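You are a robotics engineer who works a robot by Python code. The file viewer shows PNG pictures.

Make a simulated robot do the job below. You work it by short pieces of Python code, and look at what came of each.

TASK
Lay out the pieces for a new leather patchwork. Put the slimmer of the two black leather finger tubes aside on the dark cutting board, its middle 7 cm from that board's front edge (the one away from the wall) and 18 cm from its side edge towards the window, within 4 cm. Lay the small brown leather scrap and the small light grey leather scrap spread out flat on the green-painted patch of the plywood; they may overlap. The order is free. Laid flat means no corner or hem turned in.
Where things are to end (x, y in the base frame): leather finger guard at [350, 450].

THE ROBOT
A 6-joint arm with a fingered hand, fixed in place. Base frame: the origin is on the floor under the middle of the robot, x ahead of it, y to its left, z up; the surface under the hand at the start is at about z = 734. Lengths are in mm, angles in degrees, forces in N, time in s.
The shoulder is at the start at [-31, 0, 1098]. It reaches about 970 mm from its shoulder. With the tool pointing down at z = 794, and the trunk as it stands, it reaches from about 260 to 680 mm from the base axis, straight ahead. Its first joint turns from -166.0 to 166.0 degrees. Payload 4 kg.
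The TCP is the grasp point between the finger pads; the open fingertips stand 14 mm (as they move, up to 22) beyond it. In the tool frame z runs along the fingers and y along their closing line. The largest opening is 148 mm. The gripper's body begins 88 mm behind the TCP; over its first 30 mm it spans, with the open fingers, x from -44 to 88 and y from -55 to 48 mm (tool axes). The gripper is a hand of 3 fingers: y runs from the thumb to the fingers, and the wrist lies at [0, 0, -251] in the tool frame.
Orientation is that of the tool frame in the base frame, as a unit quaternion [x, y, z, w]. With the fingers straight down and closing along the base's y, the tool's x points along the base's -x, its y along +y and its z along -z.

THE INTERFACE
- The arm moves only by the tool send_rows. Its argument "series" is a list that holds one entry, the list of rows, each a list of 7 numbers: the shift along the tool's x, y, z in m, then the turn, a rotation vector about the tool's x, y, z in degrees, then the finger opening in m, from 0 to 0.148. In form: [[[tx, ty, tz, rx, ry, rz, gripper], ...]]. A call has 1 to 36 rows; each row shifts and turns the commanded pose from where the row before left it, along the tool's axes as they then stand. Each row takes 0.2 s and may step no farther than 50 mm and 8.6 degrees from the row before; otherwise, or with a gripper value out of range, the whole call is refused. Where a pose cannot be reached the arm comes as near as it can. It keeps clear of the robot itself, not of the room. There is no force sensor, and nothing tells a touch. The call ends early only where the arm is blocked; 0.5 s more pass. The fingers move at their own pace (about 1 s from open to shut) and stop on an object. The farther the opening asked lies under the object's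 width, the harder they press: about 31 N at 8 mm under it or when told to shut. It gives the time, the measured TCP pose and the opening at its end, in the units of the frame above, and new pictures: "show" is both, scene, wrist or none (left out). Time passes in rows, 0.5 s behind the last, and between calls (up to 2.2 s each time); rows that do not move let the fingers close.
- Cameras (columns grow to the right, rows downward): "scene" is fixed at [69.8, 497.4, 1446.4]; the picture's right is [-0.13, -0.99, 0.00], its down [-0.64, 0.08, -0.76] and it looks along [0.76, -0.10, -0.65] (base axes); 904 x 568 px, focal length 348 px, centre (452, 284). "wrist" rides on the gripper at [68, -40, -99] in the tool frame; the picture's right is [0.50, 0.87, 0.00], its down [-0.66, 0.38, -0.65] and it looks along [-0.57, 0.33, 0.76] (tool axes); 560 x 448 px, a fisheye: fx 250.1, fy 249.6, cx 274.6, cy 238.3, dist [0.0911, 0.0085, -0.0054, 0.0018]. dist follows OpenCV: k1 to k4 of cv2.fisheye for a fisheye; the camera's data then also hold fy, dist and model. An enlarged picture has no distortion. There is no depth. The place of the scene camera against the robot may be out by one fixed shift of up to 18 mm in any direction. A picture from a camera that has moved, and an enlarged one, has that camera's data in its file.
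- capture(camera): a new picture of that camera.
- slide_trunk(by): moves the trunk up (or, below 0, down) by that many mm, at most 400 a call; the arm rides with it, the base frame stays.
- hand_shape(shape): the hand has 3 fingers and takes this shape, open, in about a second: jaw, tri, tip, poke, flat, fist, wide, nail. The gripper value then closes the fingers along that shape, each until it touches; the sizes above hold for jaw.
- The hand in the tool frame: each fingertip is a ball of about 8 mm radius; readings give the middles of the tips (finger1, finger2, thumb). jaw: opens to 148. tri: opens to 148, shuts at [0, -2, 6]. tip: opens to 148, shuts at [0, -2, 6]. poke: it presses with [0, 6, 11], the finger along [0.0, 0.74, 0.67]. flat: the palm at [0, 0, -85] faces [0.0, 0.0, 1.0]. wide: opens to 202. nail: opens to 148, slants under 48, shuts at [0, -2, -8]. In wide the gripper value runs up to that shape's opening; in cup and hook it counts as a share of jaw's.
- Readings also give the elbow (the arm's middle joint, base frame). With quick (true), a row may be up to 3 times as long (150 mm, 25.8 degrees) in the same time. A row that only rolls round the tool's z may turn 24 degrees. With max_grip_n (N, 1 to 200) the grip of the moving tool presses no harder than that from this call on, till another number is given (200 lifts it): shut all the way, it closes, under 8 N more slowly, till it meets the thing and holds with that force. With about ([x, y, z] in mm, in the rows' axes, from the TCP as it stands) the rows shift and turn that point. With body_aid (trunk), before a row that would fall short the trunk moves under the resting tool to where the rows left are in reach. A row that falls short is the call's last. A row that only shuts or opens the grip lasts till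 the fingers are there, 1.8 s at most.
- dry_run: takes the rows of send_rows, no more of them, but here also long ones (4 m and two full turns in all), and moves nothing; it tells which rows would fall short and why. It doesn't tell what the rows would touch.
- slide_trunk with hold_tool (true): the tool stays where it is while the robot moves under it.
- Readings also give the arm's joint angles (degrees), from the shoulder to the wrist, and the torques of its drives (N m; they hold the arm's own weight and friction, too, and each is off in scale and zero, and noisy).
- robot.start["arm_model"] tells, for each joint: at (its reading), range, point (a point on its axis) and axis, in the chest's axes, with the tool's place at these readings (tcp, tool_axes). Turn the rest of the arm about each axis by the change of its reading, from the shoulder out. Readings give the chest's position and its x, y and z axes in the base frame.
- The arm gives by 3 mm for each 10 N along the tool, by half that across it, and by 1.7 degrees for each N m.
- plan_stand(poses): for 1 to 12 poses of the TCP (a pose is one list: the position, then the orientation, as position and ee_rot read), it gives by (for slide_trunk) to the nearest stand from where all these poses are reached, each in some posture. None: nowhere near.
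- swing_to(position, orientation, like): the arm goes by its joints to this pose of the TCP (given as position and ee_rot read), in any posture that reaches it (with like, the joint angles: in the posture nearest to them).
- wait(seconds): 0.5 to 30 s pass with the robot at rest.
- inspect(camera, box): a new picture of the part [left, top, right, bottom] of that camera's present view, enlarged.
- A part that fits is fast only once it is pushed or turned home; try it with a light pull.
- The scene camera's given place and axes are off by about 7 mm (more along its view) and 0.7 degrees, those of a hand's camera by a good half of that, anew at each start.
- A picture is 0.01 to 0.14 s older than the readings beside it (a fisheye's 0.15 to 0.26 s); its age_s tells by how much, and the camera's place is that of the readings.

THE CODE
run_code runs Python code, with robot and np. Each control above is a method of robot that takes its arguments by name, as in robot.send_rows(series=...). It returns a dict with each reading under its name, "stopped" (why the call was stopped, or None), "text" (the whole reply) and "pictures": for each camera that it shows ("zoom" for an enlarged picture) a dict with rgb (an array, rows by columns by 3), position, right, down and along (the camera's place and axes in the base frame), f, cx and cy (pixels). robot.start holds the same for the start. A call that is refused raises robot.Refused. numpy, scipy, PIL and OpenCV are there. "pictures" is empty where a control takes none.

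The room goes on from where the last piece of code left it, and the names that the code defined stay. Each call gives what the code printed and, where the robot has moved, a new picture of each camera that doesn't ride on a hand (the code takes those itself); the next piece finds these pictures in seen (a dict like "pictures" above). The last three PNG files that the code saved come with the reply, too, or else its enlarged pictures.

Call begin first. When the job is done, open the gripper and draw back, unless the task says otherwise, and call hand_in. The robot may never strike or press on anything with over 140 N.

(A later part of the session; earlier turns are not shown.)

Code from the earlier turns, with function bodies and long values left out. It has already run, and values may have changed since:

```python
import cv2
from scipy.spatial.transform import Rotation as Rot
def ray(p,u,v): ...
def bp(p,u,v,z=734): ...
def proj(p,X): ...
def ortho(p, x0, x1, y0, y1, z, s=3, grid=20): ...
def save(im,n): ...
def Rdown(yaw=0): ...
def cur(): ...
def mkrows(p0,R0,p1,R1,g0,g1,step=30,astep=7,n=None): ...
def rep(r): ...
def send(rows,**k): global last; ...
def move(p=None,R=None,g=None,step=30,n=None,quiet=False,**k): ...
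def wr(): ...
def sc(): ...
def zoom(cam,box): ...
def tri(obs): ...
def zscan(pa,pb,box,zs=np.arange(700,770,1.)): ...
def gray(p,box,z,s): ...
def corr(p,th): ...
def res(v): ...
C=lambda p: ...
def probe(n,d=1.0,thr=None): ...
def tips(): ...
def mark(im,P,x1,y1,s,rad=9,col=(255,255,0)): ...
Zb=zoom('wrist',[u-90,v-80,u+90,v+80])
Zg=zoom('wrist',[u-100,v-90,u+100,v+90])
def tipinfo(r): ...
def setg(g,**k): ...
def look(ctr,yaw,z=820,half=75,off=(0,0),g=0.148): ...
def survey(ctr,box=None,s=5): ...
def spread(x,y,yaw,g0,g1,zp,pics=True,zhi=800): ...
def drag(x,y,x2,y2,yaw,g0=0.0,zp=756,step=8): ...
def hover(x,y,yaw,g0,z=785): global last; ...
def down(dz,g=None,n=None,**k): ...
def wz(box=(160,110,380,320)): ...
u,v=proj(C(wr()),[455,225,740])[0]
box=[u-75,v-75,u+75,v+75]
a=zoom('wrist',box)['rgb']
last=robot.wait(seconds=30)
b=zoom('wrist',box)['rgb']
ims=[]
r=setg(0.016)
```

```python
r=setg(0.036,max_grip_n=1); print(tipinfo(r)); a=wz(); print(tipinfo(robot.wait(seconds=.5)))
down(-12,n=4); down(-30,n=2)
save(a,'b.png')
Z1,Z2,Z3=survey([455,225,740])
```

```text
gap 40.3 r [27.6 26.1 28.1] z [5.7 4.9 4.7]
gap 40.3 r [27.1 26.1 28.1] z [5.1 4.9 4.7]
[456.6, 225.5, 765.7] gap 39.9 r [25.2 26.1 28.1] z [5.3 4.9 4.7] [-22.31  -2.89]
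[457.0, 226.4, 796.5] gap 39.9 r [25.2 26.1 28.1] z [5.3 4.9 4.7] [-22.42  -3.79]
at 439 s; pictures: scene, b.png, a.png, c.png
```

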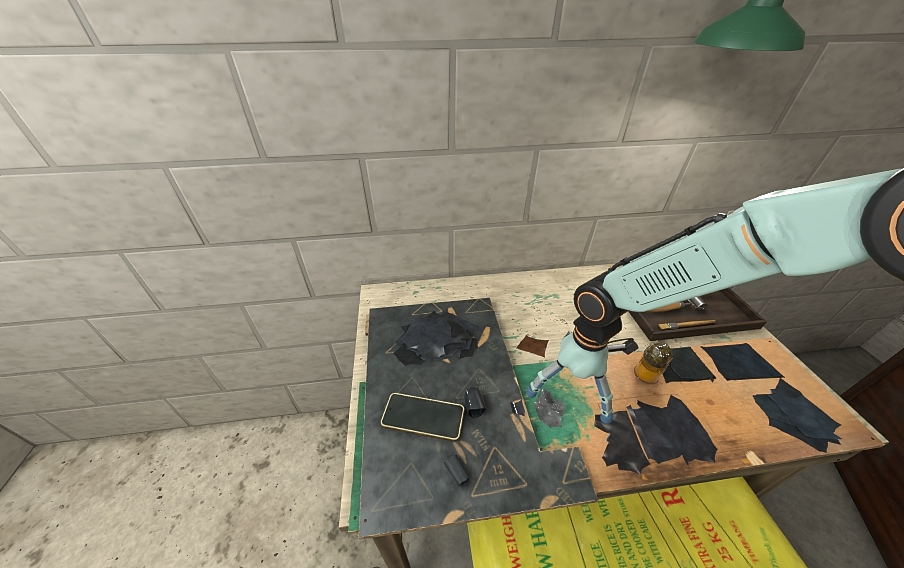

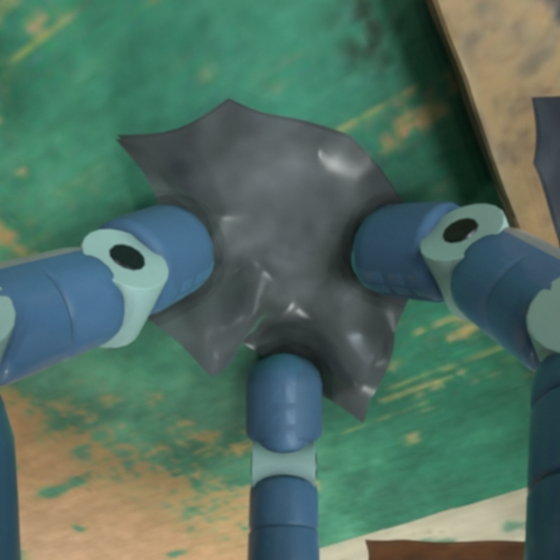

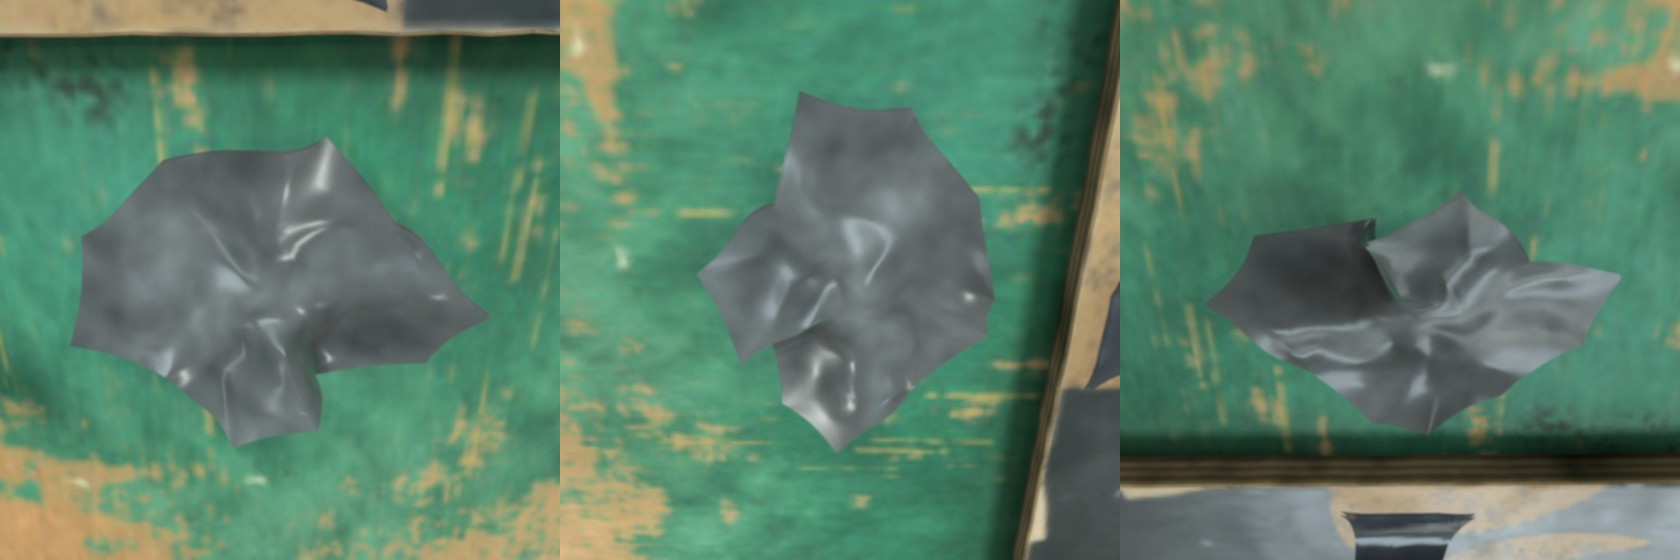

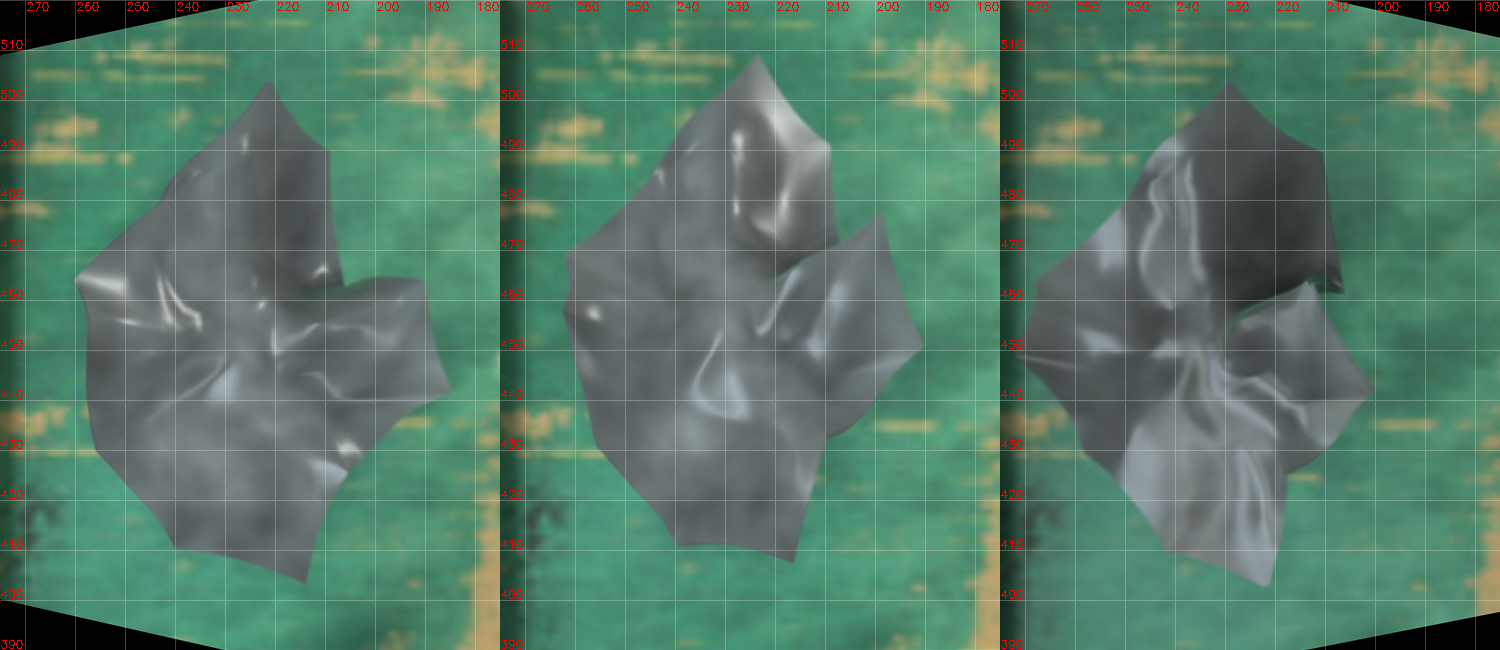

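```python
hover(456,220,-30,0.027)
ims=[]
move([456,220,771],Rdown(-30),step=4,max_grip_n=1); ims.append(wz())
down(8); ims.append(wz())
down(last['position'][2]-755); ims.append(wz())
save(np.hstack(ims),'b.png')
save(zoom('scene',[515,375,595,445])['rgb'],'a.png')
```

```text
t 444.4 pos [456.1, 222.0, 771.3] rot [179.8  -0.4 150.2] gap 27.1 stop None
[457.3, 221.5, 761.2] gap 27.1 r [21.3 22.  21.2] z [6.1 5.1 6.2] [-22.48  -3.01]
[456.2, 221.1, 756.3] gap 26.9 r [21.3 22.  21.2] z [6.1 5.1 6.2] [-22.37  -2.89]
at 448 s; pictures: scene, b.png, a.png
```

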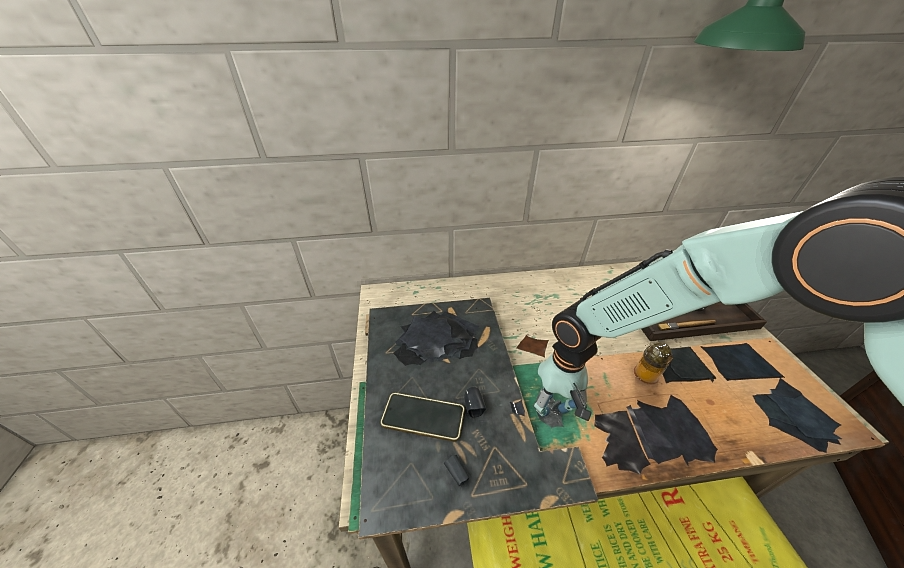

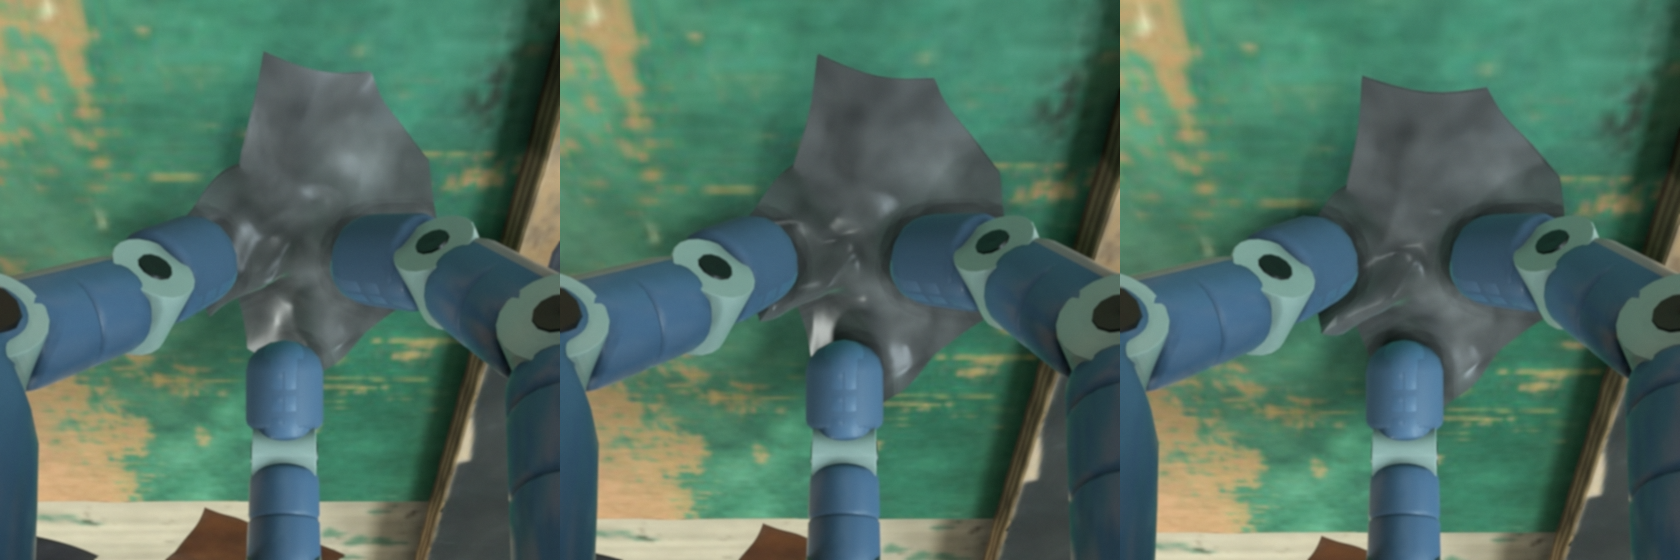

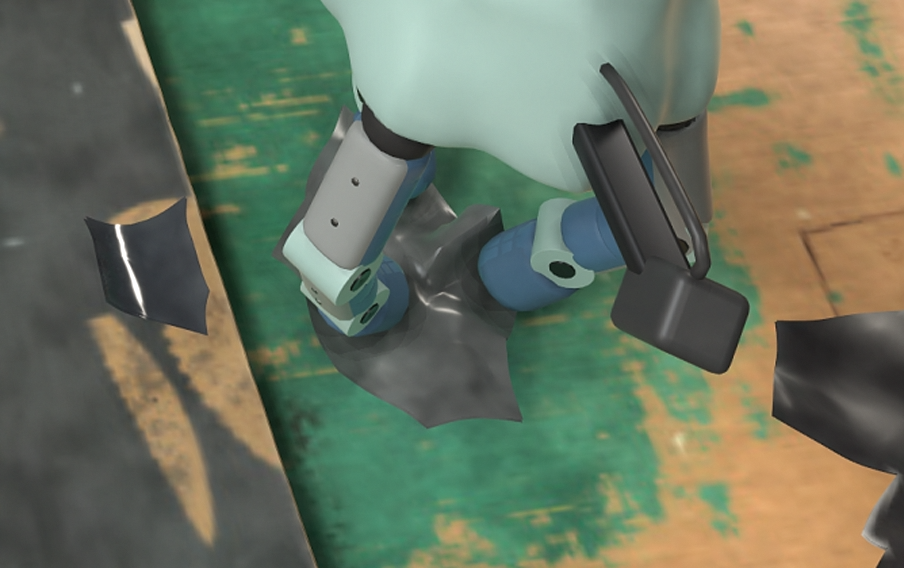

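```python
down(2)
r=setg(0.042,max_grip_n=1); print(tipinfo(r)); a=wz(); print(tipinfo(robot.wait(seconds=.5)))
b=zoom('scene',[515,375,595,445])['rgb']
down(-12,n=4); down(-30,n=2)
save(np.hstack([a,b[:560]]),'b.png')
Z1,Z2,Z3=survey([455,225,740])
```

```text
[456.9, 221.5, 755.8] gap 27.6 r [21.6 22.  21.2] z [6.7 5.1 6.2] [-19.63  -1.83]
gap 46.0 r [30.2 29.  28.6] z [5.2 5.2 5.3]
gap 43.5 r [29.1 28.6 28.2] z [6.  5.2 5.9]
[455.3, 221.5, 765.6] gap 41.0 r [29.1 27.2 28.8] z [6.  5.5 6.1] [-22.95  -3.92]
[457.6, 221.0, 797.4] gap 40.5 r [29.1 27.2 28.8] z [6.  5.5 6.1] [-22.31  -3.06]
at 463 s; pictures: scene, b.png, a.png, c.png
```

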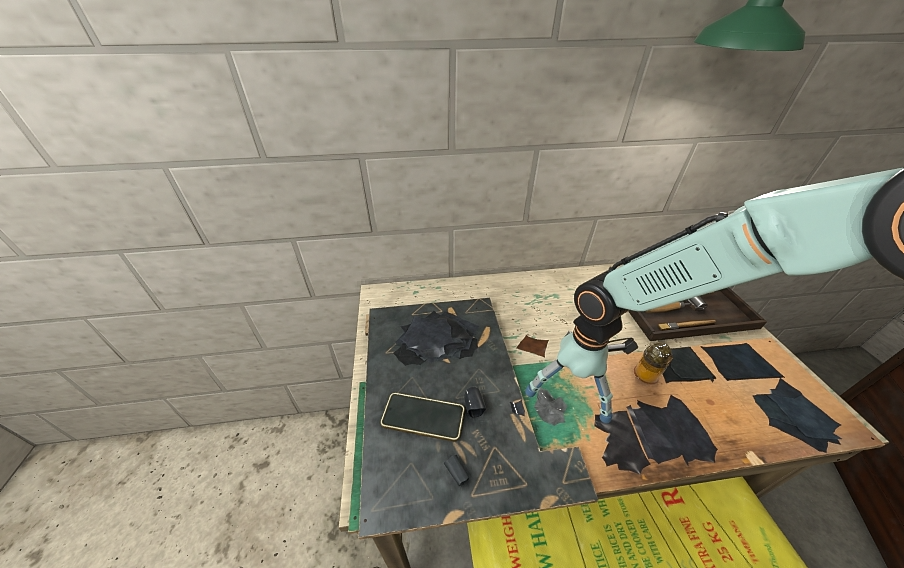

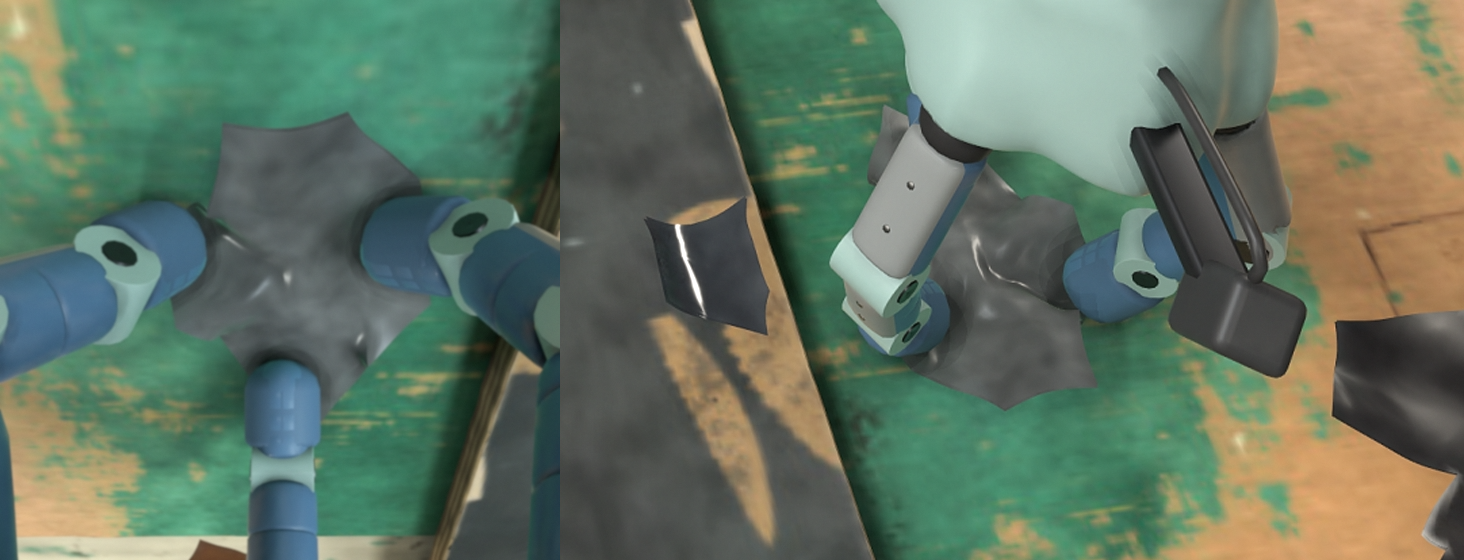

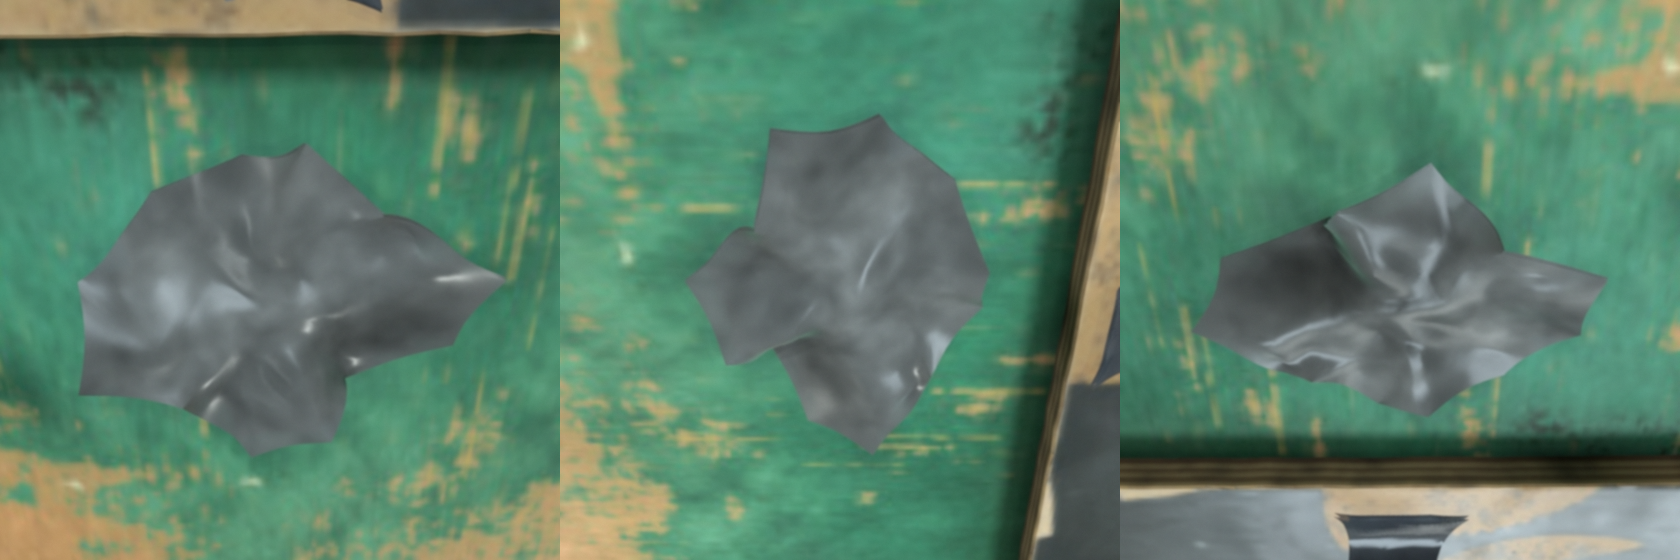

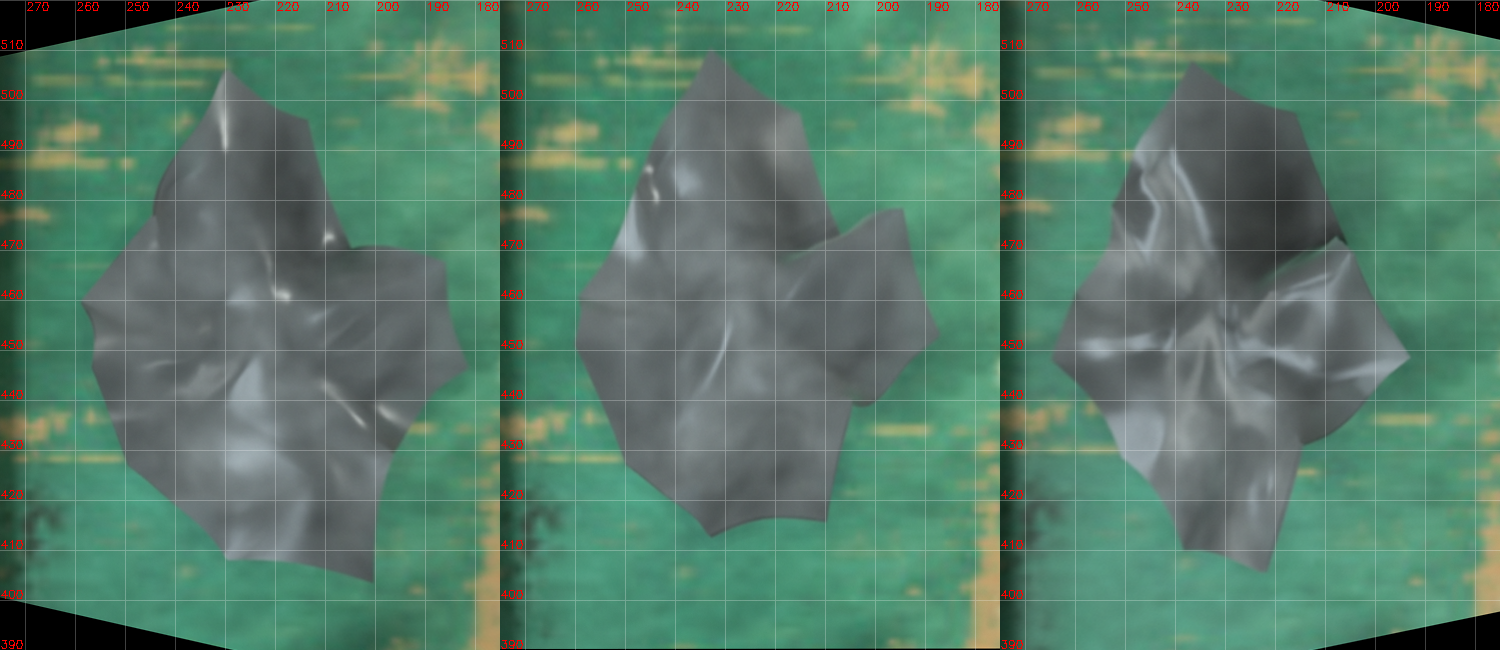

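```python
from scipy import ndimage as ndi
def seg(Z,ctr,kind='grey'):
    a=cv2.GaussianBlur(Z['rgb'],(0,0),1.2).astype(float); R_,G_,B_=a[...,0],a[...,1],a[...,2]
    if kind=='grey': m=((G_-R_)<0.2*G_)&((R_-B_)<0.08*R_)&(G_>25)
    else: m=(R_>G_*1.15)&(R_<165)&(G_<105)
    m=ndi.binary_opening(m,iterations=2); lab,n=ndi.label(m)
    u,v=proj(C(Z),ctr)[0].astype(int); 
    w=lab[max(0,v-25):v+25,max(0,u-25):u+25]; l=np.bincount(w[w>0]).argmax()
    return ndi.binary_fill_holes(ndi.binary_closing(lab==l,iterations=2))
def measure(ctr,kind='grey',z0=736.5,half=80,views=None):
    ctr=np.array([ctr[0],ctr[1],741.])
    if views is None:
        Zs=[look(ctr,-120,z=825,half=half)]
        # nadir-ish view
        move([ctr[0]+55,ctr[1],835],Rdown(-30),g=0.148,quiet=True); W=wr(); u,v=proj(C(W),ctr)[0]
        Zs.append(zoom('wrist',[u-half,max(0,v-half),u+half,v+half]))
        Zs.append(look(ctr,-30,off=(-30,0),half=half)); Zs.append(look(ctr,60,off=(0,-30),half=half))
    else: Zs=views
    Ms=[seg(Z,ctr,kind) for Z in Zs]
    SD=[ndi.distance_transform_edt(~m)-ndi.distance_transform_edt(m) for m in Ms]
    cs=max(cv2.findContours(Ms[1].astype(np.uint8),cv2.RETR_EXTERNAL,cv2.CHAIN_APPROX_NONE)[0],key=len)[:,0][::6]
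    hs=np.arange(-3,30,.5); T=C(Zs[1]); cost=[];P=[]
    for u,v in cs:
        o,d=ray(T,u,v); X=o+d*((z0+hs-o[2])/d[2])[:,None]; c=0
        for k in (0,2,3):
            uv=proj(C(Zs[k]),X); sd=ndi.map_coordinates(SD[k],[uv[:,1],uv[:,0]],order=1,mode='nearest')
            c=c+np.where(sd>0,np.minimum(sd,25),np.minimum(-sd,8))
        cost.append(c);P.append(X)
    cost=np.array(cost);P=np.array(P);n=len(cs)
    cc=np.vstack([cost]*3); pen=1.2*np.abs(hs[:,None]-hs[None]); acc=cc[0];bk=[]
    for i in range(1,len(cc)):
        t=acc[None]+pen; bk.append(t.argmin(1)); acc=t.min(1)+cc[i]
    j=[acc.argmin()]
    for b in bk[::-1]: j.append(b[j[-1]])
    j=np.array(j[::-1])[n:2*n]; X=P[np.arange(n),j]; h=hs[j]
    area=abs(np.sum(X[:,0]*np.roll(X[:,1],1)-X[:,1]*np.roll(X[:,0],1)))/2
    c=X.mean(0); s=5; box=(c[0]-62,c[0]+62,c[1]-55,c[1]+55)
    im=ortho(T,*box,z0+np.median(h),s=s,grid=10)
    for i in range(0,n,5):
        q=(int((box[3]-X[i,1])*s),int((box[1]-X[i,0])*s)); cv2.circle(im,q,2,(255,255,0),-1); cv2.putText(im,'%d'%round(h[i]),(q[0]+3,q[1]),cv2.FONT_HERSHEY_SIMPLEX,.5,(255,255,0),1)
    save(im,'c.png'); save(np.hstack([cv2.resize(Zs[k]['rgb'],(500,500)) for k in (0,2,3)]),'a.png')
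    print('area %.0f hmax %.1f hmean %.1f centre'%(area,h.max(),h.mean()),c[:2],'x',X[:,0].min().round(),X[:,0].max().round(),'y',X[:,1].min().round(),X[:,1].max().round())
    return dict(Zs=Zs,X=X,h=h,area=area,c=c)
def flatarea(Z,ctr,z,kind):
    m=seg(Z,ctr,kind); cs=max(cv2.findContours(m.astype(np.uint8),cv2.RETR_EXTERNAL,cv2.CHAIN_APPROX_NONE)[0],key=len)[:,0][::3]
    X=np.array([bp(C(Z),u,v,z) for u,v in cs]); return abs(np.sum(X[:,0]*np.roll(X[:,1],1)-X[:,1]*np.roll(X[:,0],1)))/2
print('flat areas',flatarea(Zg,[391,-160,736],736.5,'grey'),flatarea(Zb,[636,202,725],725.5,'brown'))
M=measure([457,225])
```

```text
flat areas 4716.422557883332 3440.043744903196
area 3854 hmax 20.5 hmean 10.4 centre [449.12 223.33] x 410.0 504.0 y 189.0 257.0
at 475 s; pictures: scene, c.png, a.png
```

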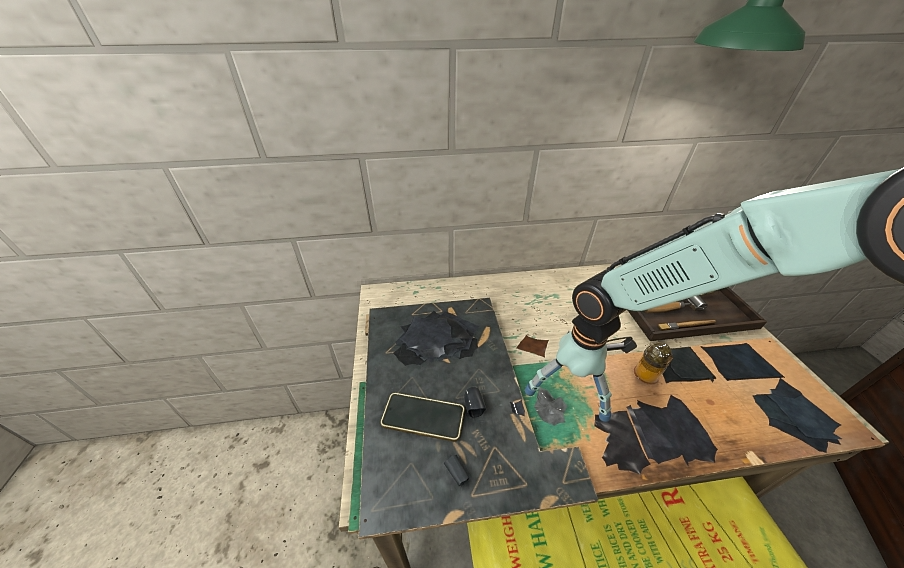

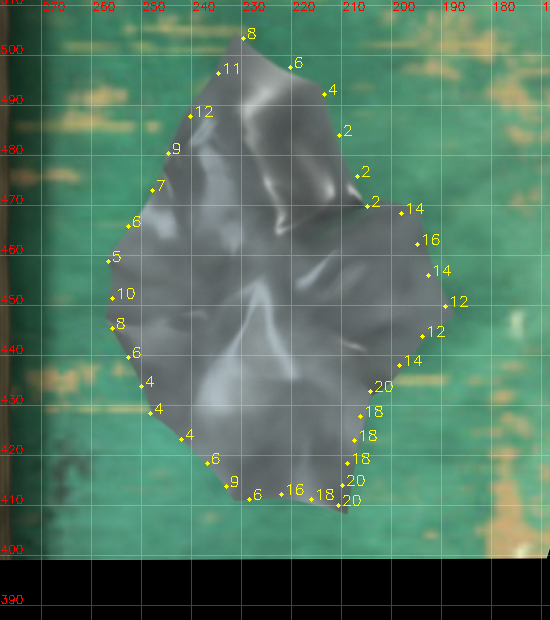

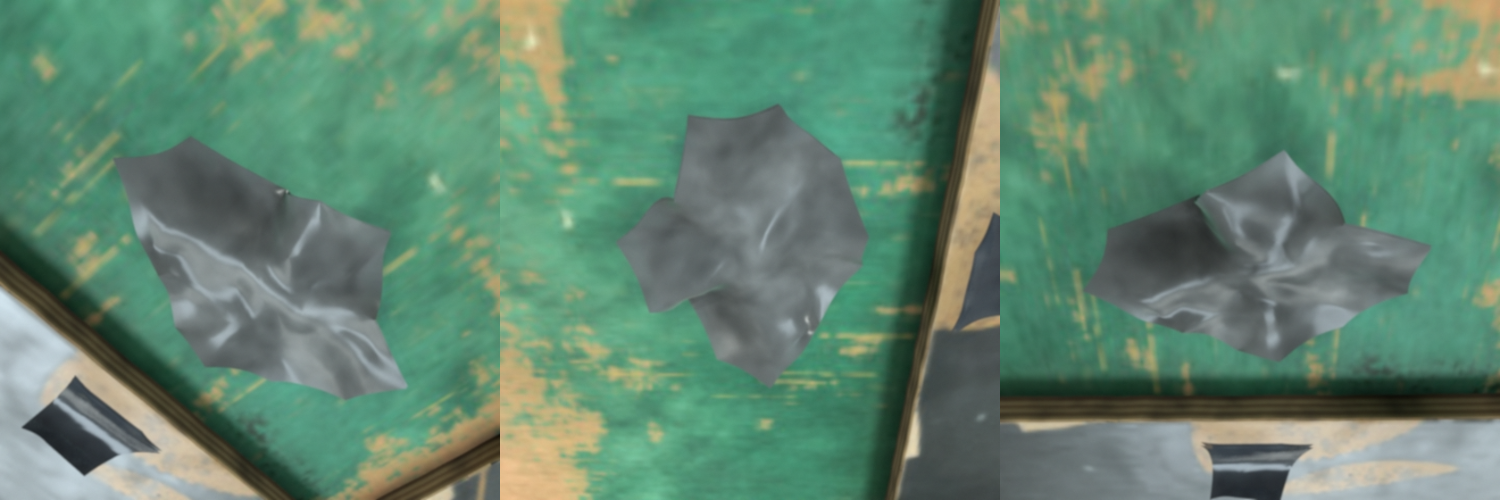

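```python
_move=move
def yawnow():
    y=Rot.from_quat(last['ee_rot']).as_euler('xyz',degrees=True)[2]-180
    return (y+220)%360-220
def move(p=None,R=None,g=None,**k):
    if R is not None:
        y1=(R.as_euler('xyz',degrees=True)[2]-180+220)%360-220; y0=yawnow()
        if abs(y1-y0)>150:
            kk=dict(k); kk['quiet']=True
            _move(None,Rdown((y0+y1)/2),g,**kk)
    return _move(p,R,g,**k)
print(yawnow())
hover(465,217,-27,0.026)
ims=[]
move([465,217,771],Rdown(-27),step=4,max_grip_n=1)
down(8); down(last['position'][2]-754.5); ims.append(wz())
r=setg(0.036,max_grip_n=1); print(tipinfo(r)); ims.append(wz()); print(tipinfo(robot.wait(seconds=.5)))
save(np.hstack(ims),'b.png')
save(zoom('scene',[515,375,595,445])['rgb'],'a.png')
```

```text
60.001192102043206
t 480.4 pos [465.3, 217.7, 771.0] rot [180.    0.  152.6] gap 25.6 stop None
[463.1, 216.1, 763.8] gap 25.6 r [21.3 20.5 21. ] z [5.9 5.9 5.9] [-23.47  -3.1 ]
[464.0, 217.4, 754.8] gap 25.9 r [21.3 20.5 21. ] z [5.9 5.9 5.9] [-21.02  -2.91]
gap 40.7 r [27.5 25.3 27.4] z [5.  4.6 4.6]
gap 38.3 r [25.3 25.6 27.3] z [3.9 5.1 5.6]
at 485 s; pictures: scene, b.png, a.png
```

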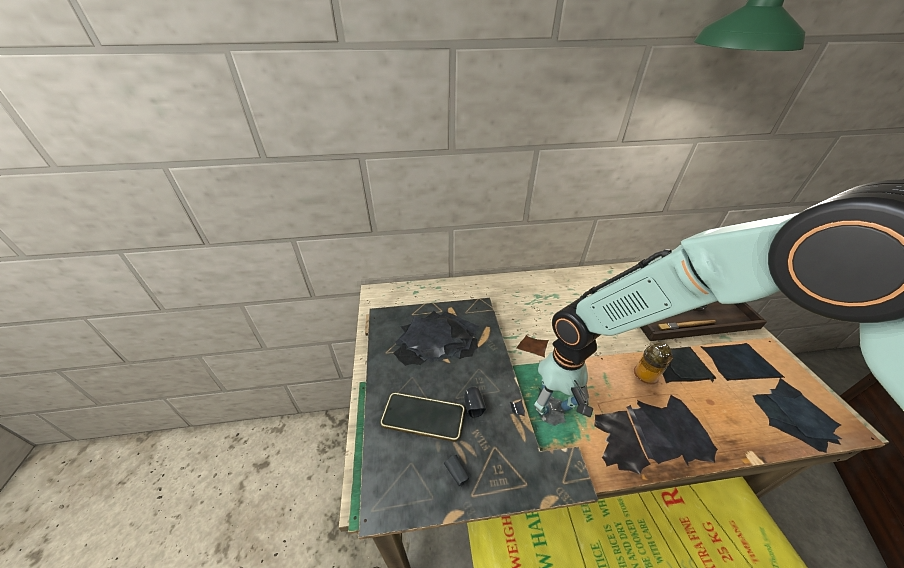

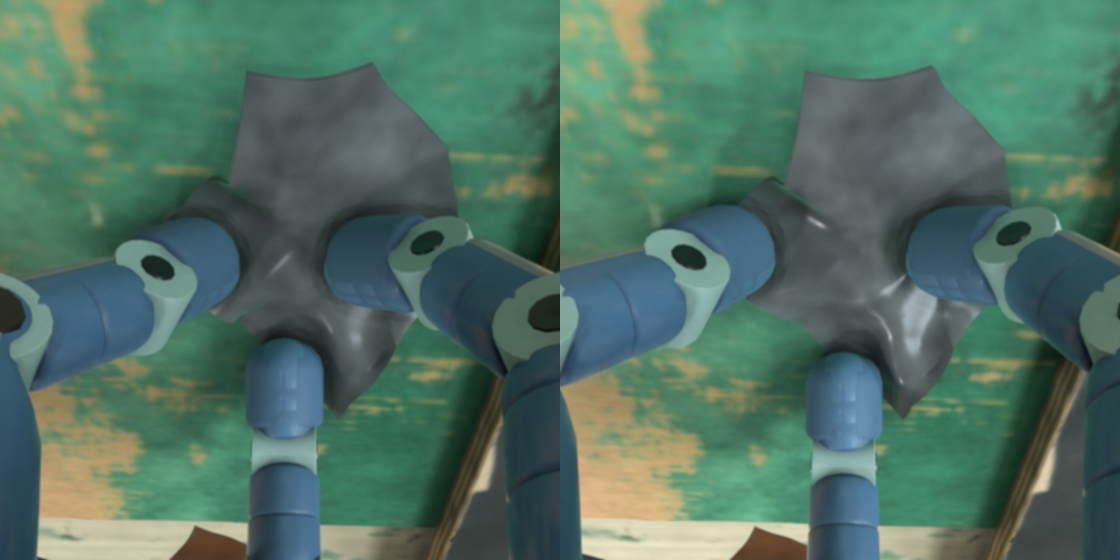

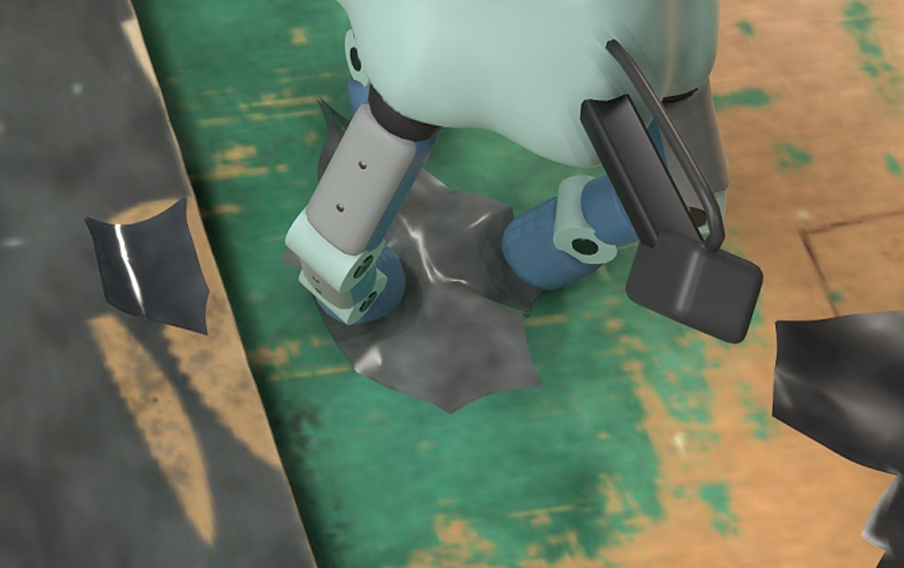

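```python
down(-12,n=4); down(-30,n=2)
M=measure([457,225])
```

```text
[463.7, 217.8, 767.2] gap 36.6 r [26.4 26.1 25.7] z [6.  5.2 6.4] [-22.94  -3.45]
[464.2, 216.6, 796.3] gap 35.8 r [26.4 26.1 25.6] z [6.  5.2 3.9] [-21.94  -3.43]
area 3965 hmax 21.0 hmean 7.9 centre [451.14 225.22] x 412.0 507.0 y 190.0 260.0
at 499 s; pictures: scene, c.png, a.png
```

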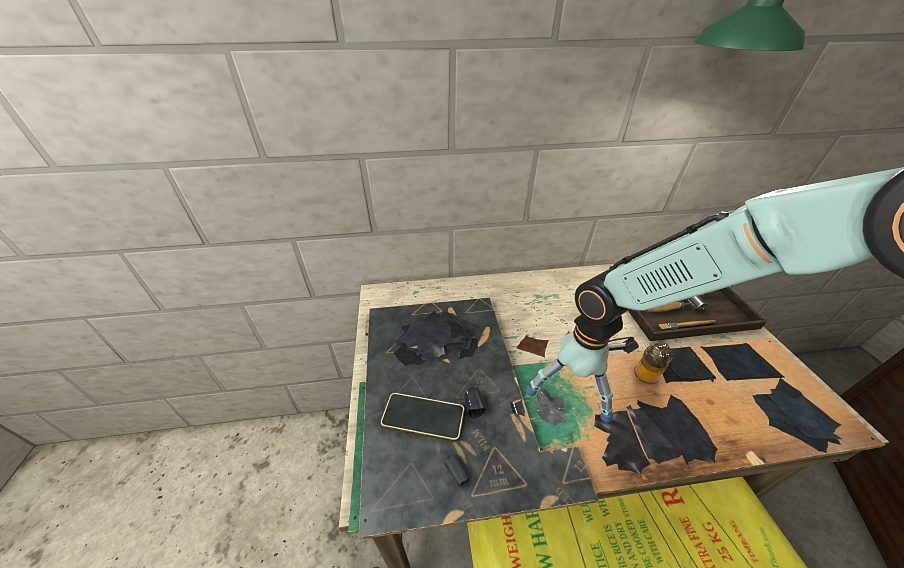

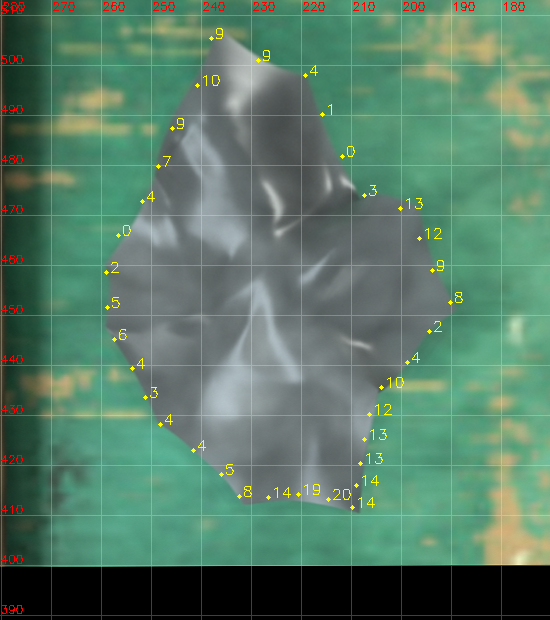

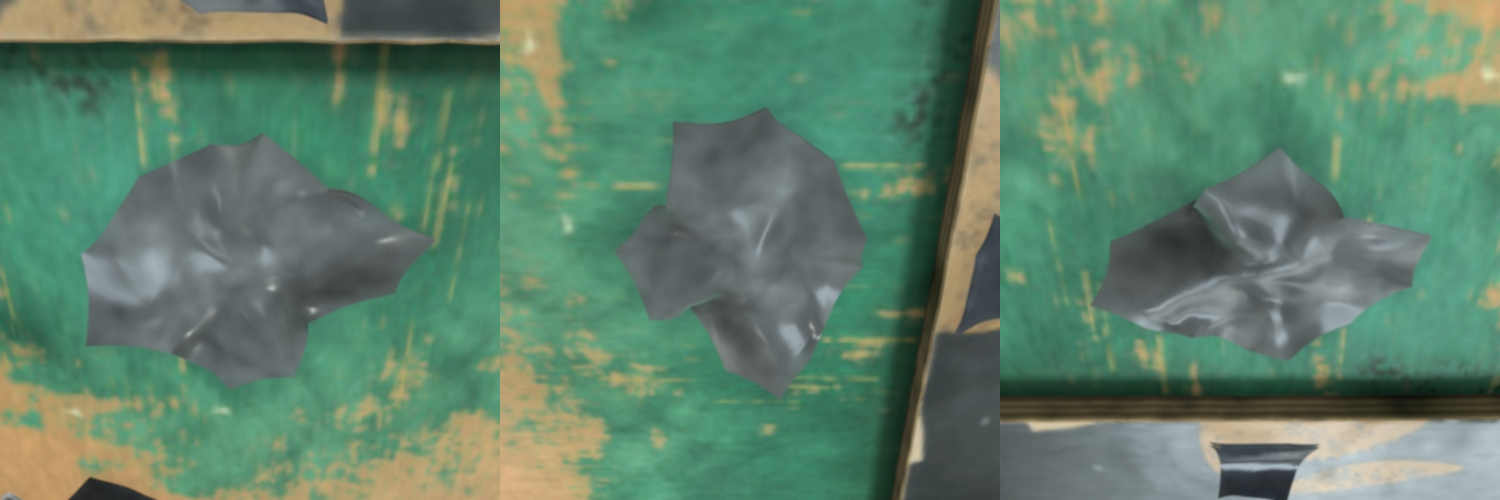

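```python
def press(x,y,yaw,g0,zp=755):
    hover(x,y,yaw,g0)
    move([x,y,771],Rdown(yaw),step=4,max_grip_n=1,quiet=True)
    move([x,y,762],Rdown(yaw),step=3,quiet=True)
    down(last['position'][2]-zp)
press(451,223,-82,0.036,754.8)
ims=[wz()]
r=setg(0.030,max_grip_n=2); print(tipinfo(r)); ims.append(wz()); print(tipinfo(robot.wait(seconds=.5)))
save(np.hstack(ims),'b.png')
save(zoom('scene',[515,375,595,445])['rgb'],'a.png')
```

```text
[451.3, 223.1, 755.2] gap 37.1 r [25.  25.7 26.7] z [5.1 5.6 7.1] [-21.02  -2.08]
gap 31.7 r [22.6 21.3 21.1] z [5.2 4.5 4.9]
gap 31.9 r [22.6 21.7 21.1] z [5.2 5.9 4.9]
at 510 s; pictures: scene, b.png, a.png
```

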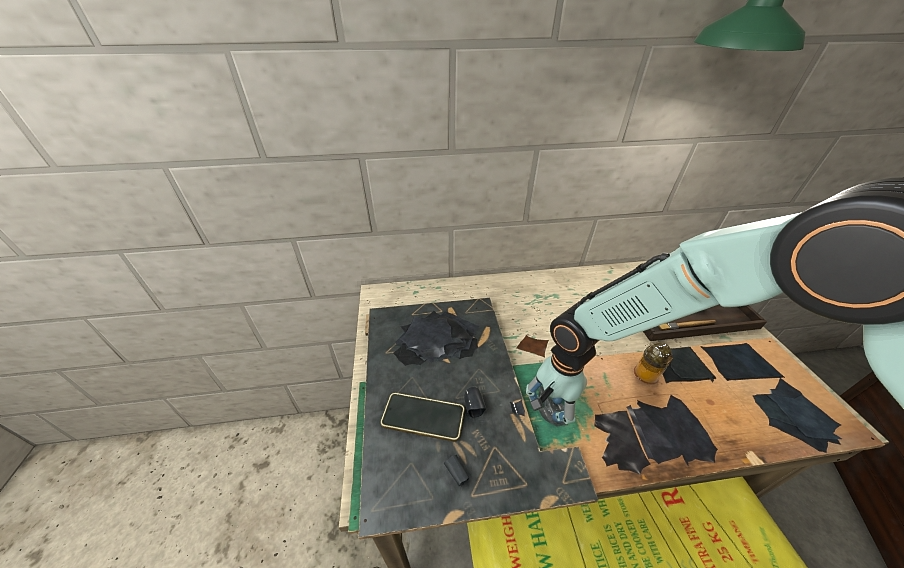

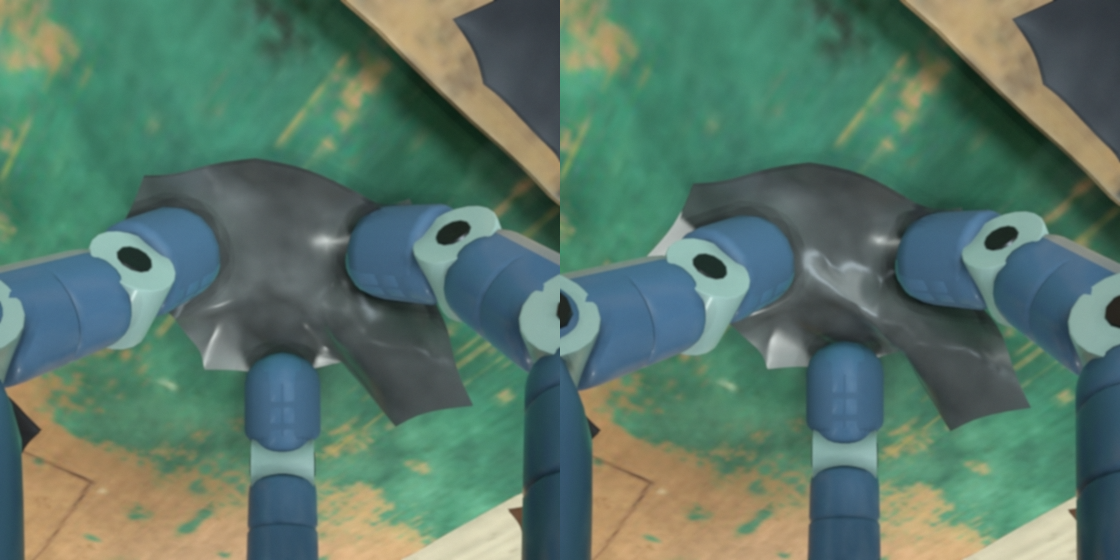

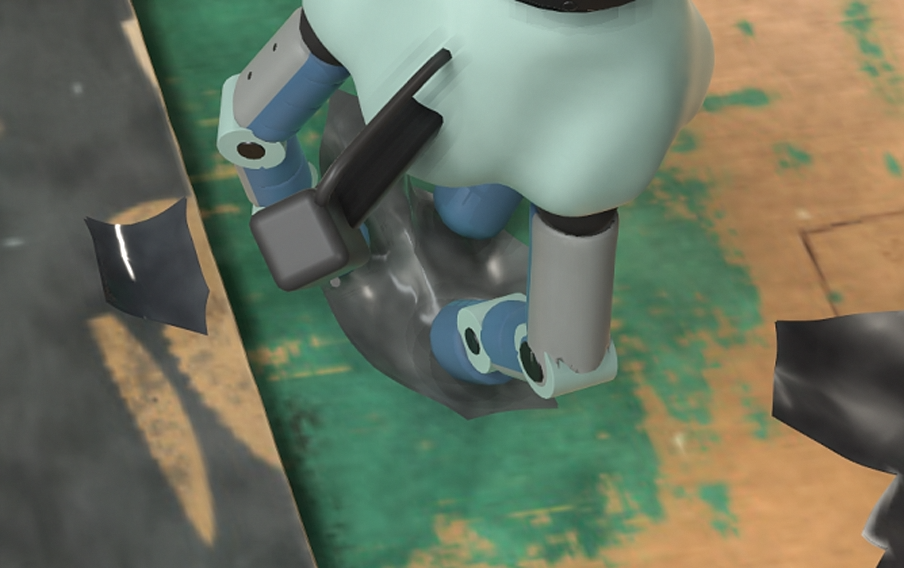

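```python
setg(0.036,max_grip_n=1)
down(-12,n=4); down(-30,n=2)
M=measure([457,225])
```

```text
[451.8, 223.6, 766.3] gap 35.1 r [26.2 26.1 26.3] z [6.5 6.3 6.4] [-22.39  -2.49]
[451.9, 223.2, 795.6] gap 34.9 r [26.2 26.1 26.3] z [6.5 6.3 6.4] [-22.23  -3.3 ]
area 3985 hmax 19.0 hmean 5.1 centre [450.6  224.74] x 410.0 502.0 y 189.0 259.0
at 523 s; pictures: scene, c.png, a.png
```

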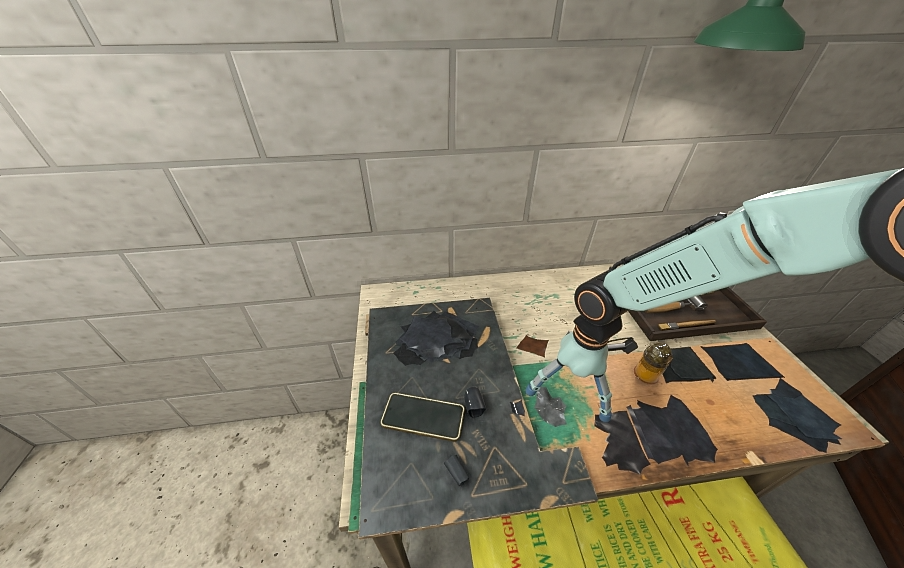

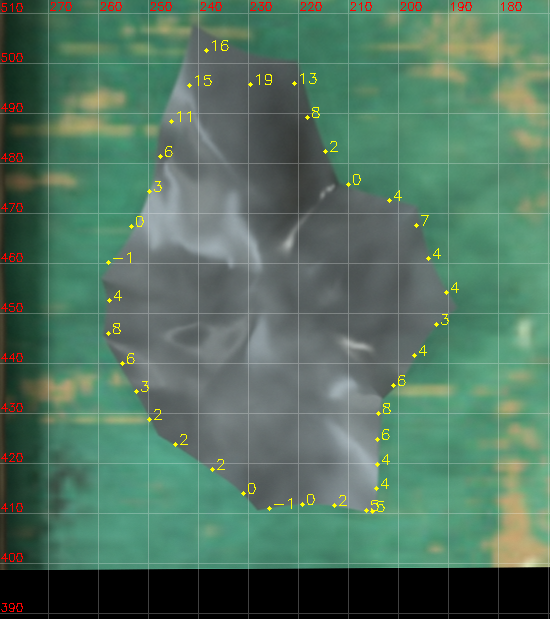

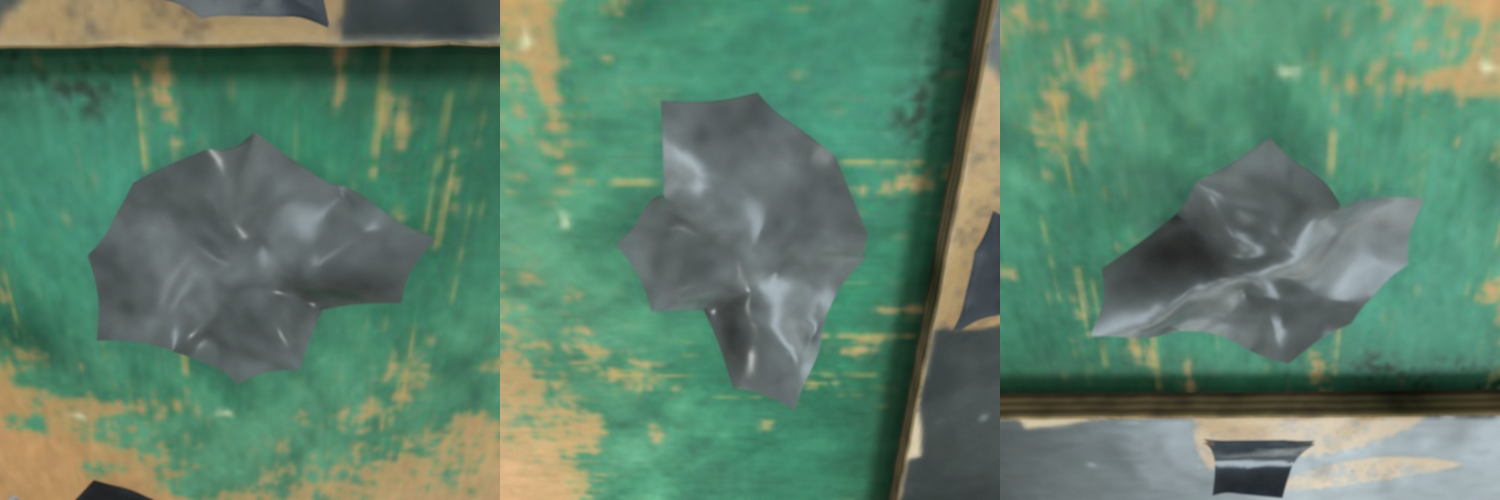

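```python
def dense(ctr,kind='grey',z0=736.5,views=None,yaw=-30):
    ctr=np.array([ctr[0],ctr[1],741.])
    if views is None:
        Zs=[]
        for ox,oy in [(10,0),(10,30),(10,-30),(-20,0),(40,0)]:
            move([ctr[0]+ox,ctr[1]+oy,815],Rdown(yaw),g=0.148,quiet=True); W=wr(); u,v=proj(C(W),ctr)[0]
            Zs.append(zoom('wrist',[u-90,max(0,v-90),u+90,v+90]))
    else: Zs=views
    box=(ctr[0]-62,ctr[0]+62,ctr[1]-55,ctr[1]+55); s=2.5
    def prep(Z):
        a=np.log(Z['rgb'].astype(np.float32).mean(2)+5); m=ndi.binary_erosion(seg(Z,ctr,kind),iterations=2).astype(np.float32)
        f=lambda sg:cv2.GaussianBlur(a*m,(0,0),sg)/(cv2.GaussianBlur(m,(0,0),sg)+1e-4)
        b=(f(2)-f(7))*m; b=np.clip(b,-.025,.025)
        q=dict(C(Z)); q['rgb']=b; return q
    Q=[prep(Z) for Z in Zs]; hs=np.arange(-3,27,1.); V=[]
    for h in hs:
        I=[ortho(q,*box,z0+h,s=s,grid=0) for q in Q]; bl=lambda a:cv2.GaussianBlur(a,(0,0),9)
        V.append(np.mean([bl(I[0]*b)/np.sqrt(bl(I[0]**2)*bl(b*b)+1e-12) for b in I[1:]],0))
    V=np.array(V); H=hs[V.argmax(0)]; conf=V.max(0)
    im=cv2.resize(ortho(C(Zs[0]),*box,z0+6,s=5,grid=10),None,fx=1.3,fy=1.3)
    for i in range(10,H.shape[0],18):
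        for j in range(10,H.shape[1],18):
            if conf[i,j]>.45: cv2.putText(im,'%d'%H[i,j],(int(j*2.6)-6,int(i*2.6)+5),cv2.FONT_HERSHEY_SIMPLEX,.5,(255,255,0),1)
    save(im,'b.png'); return Zs,H,conf
D=dense([455,225])
```

```text
at 532 s; pictures: scene, b.png
```

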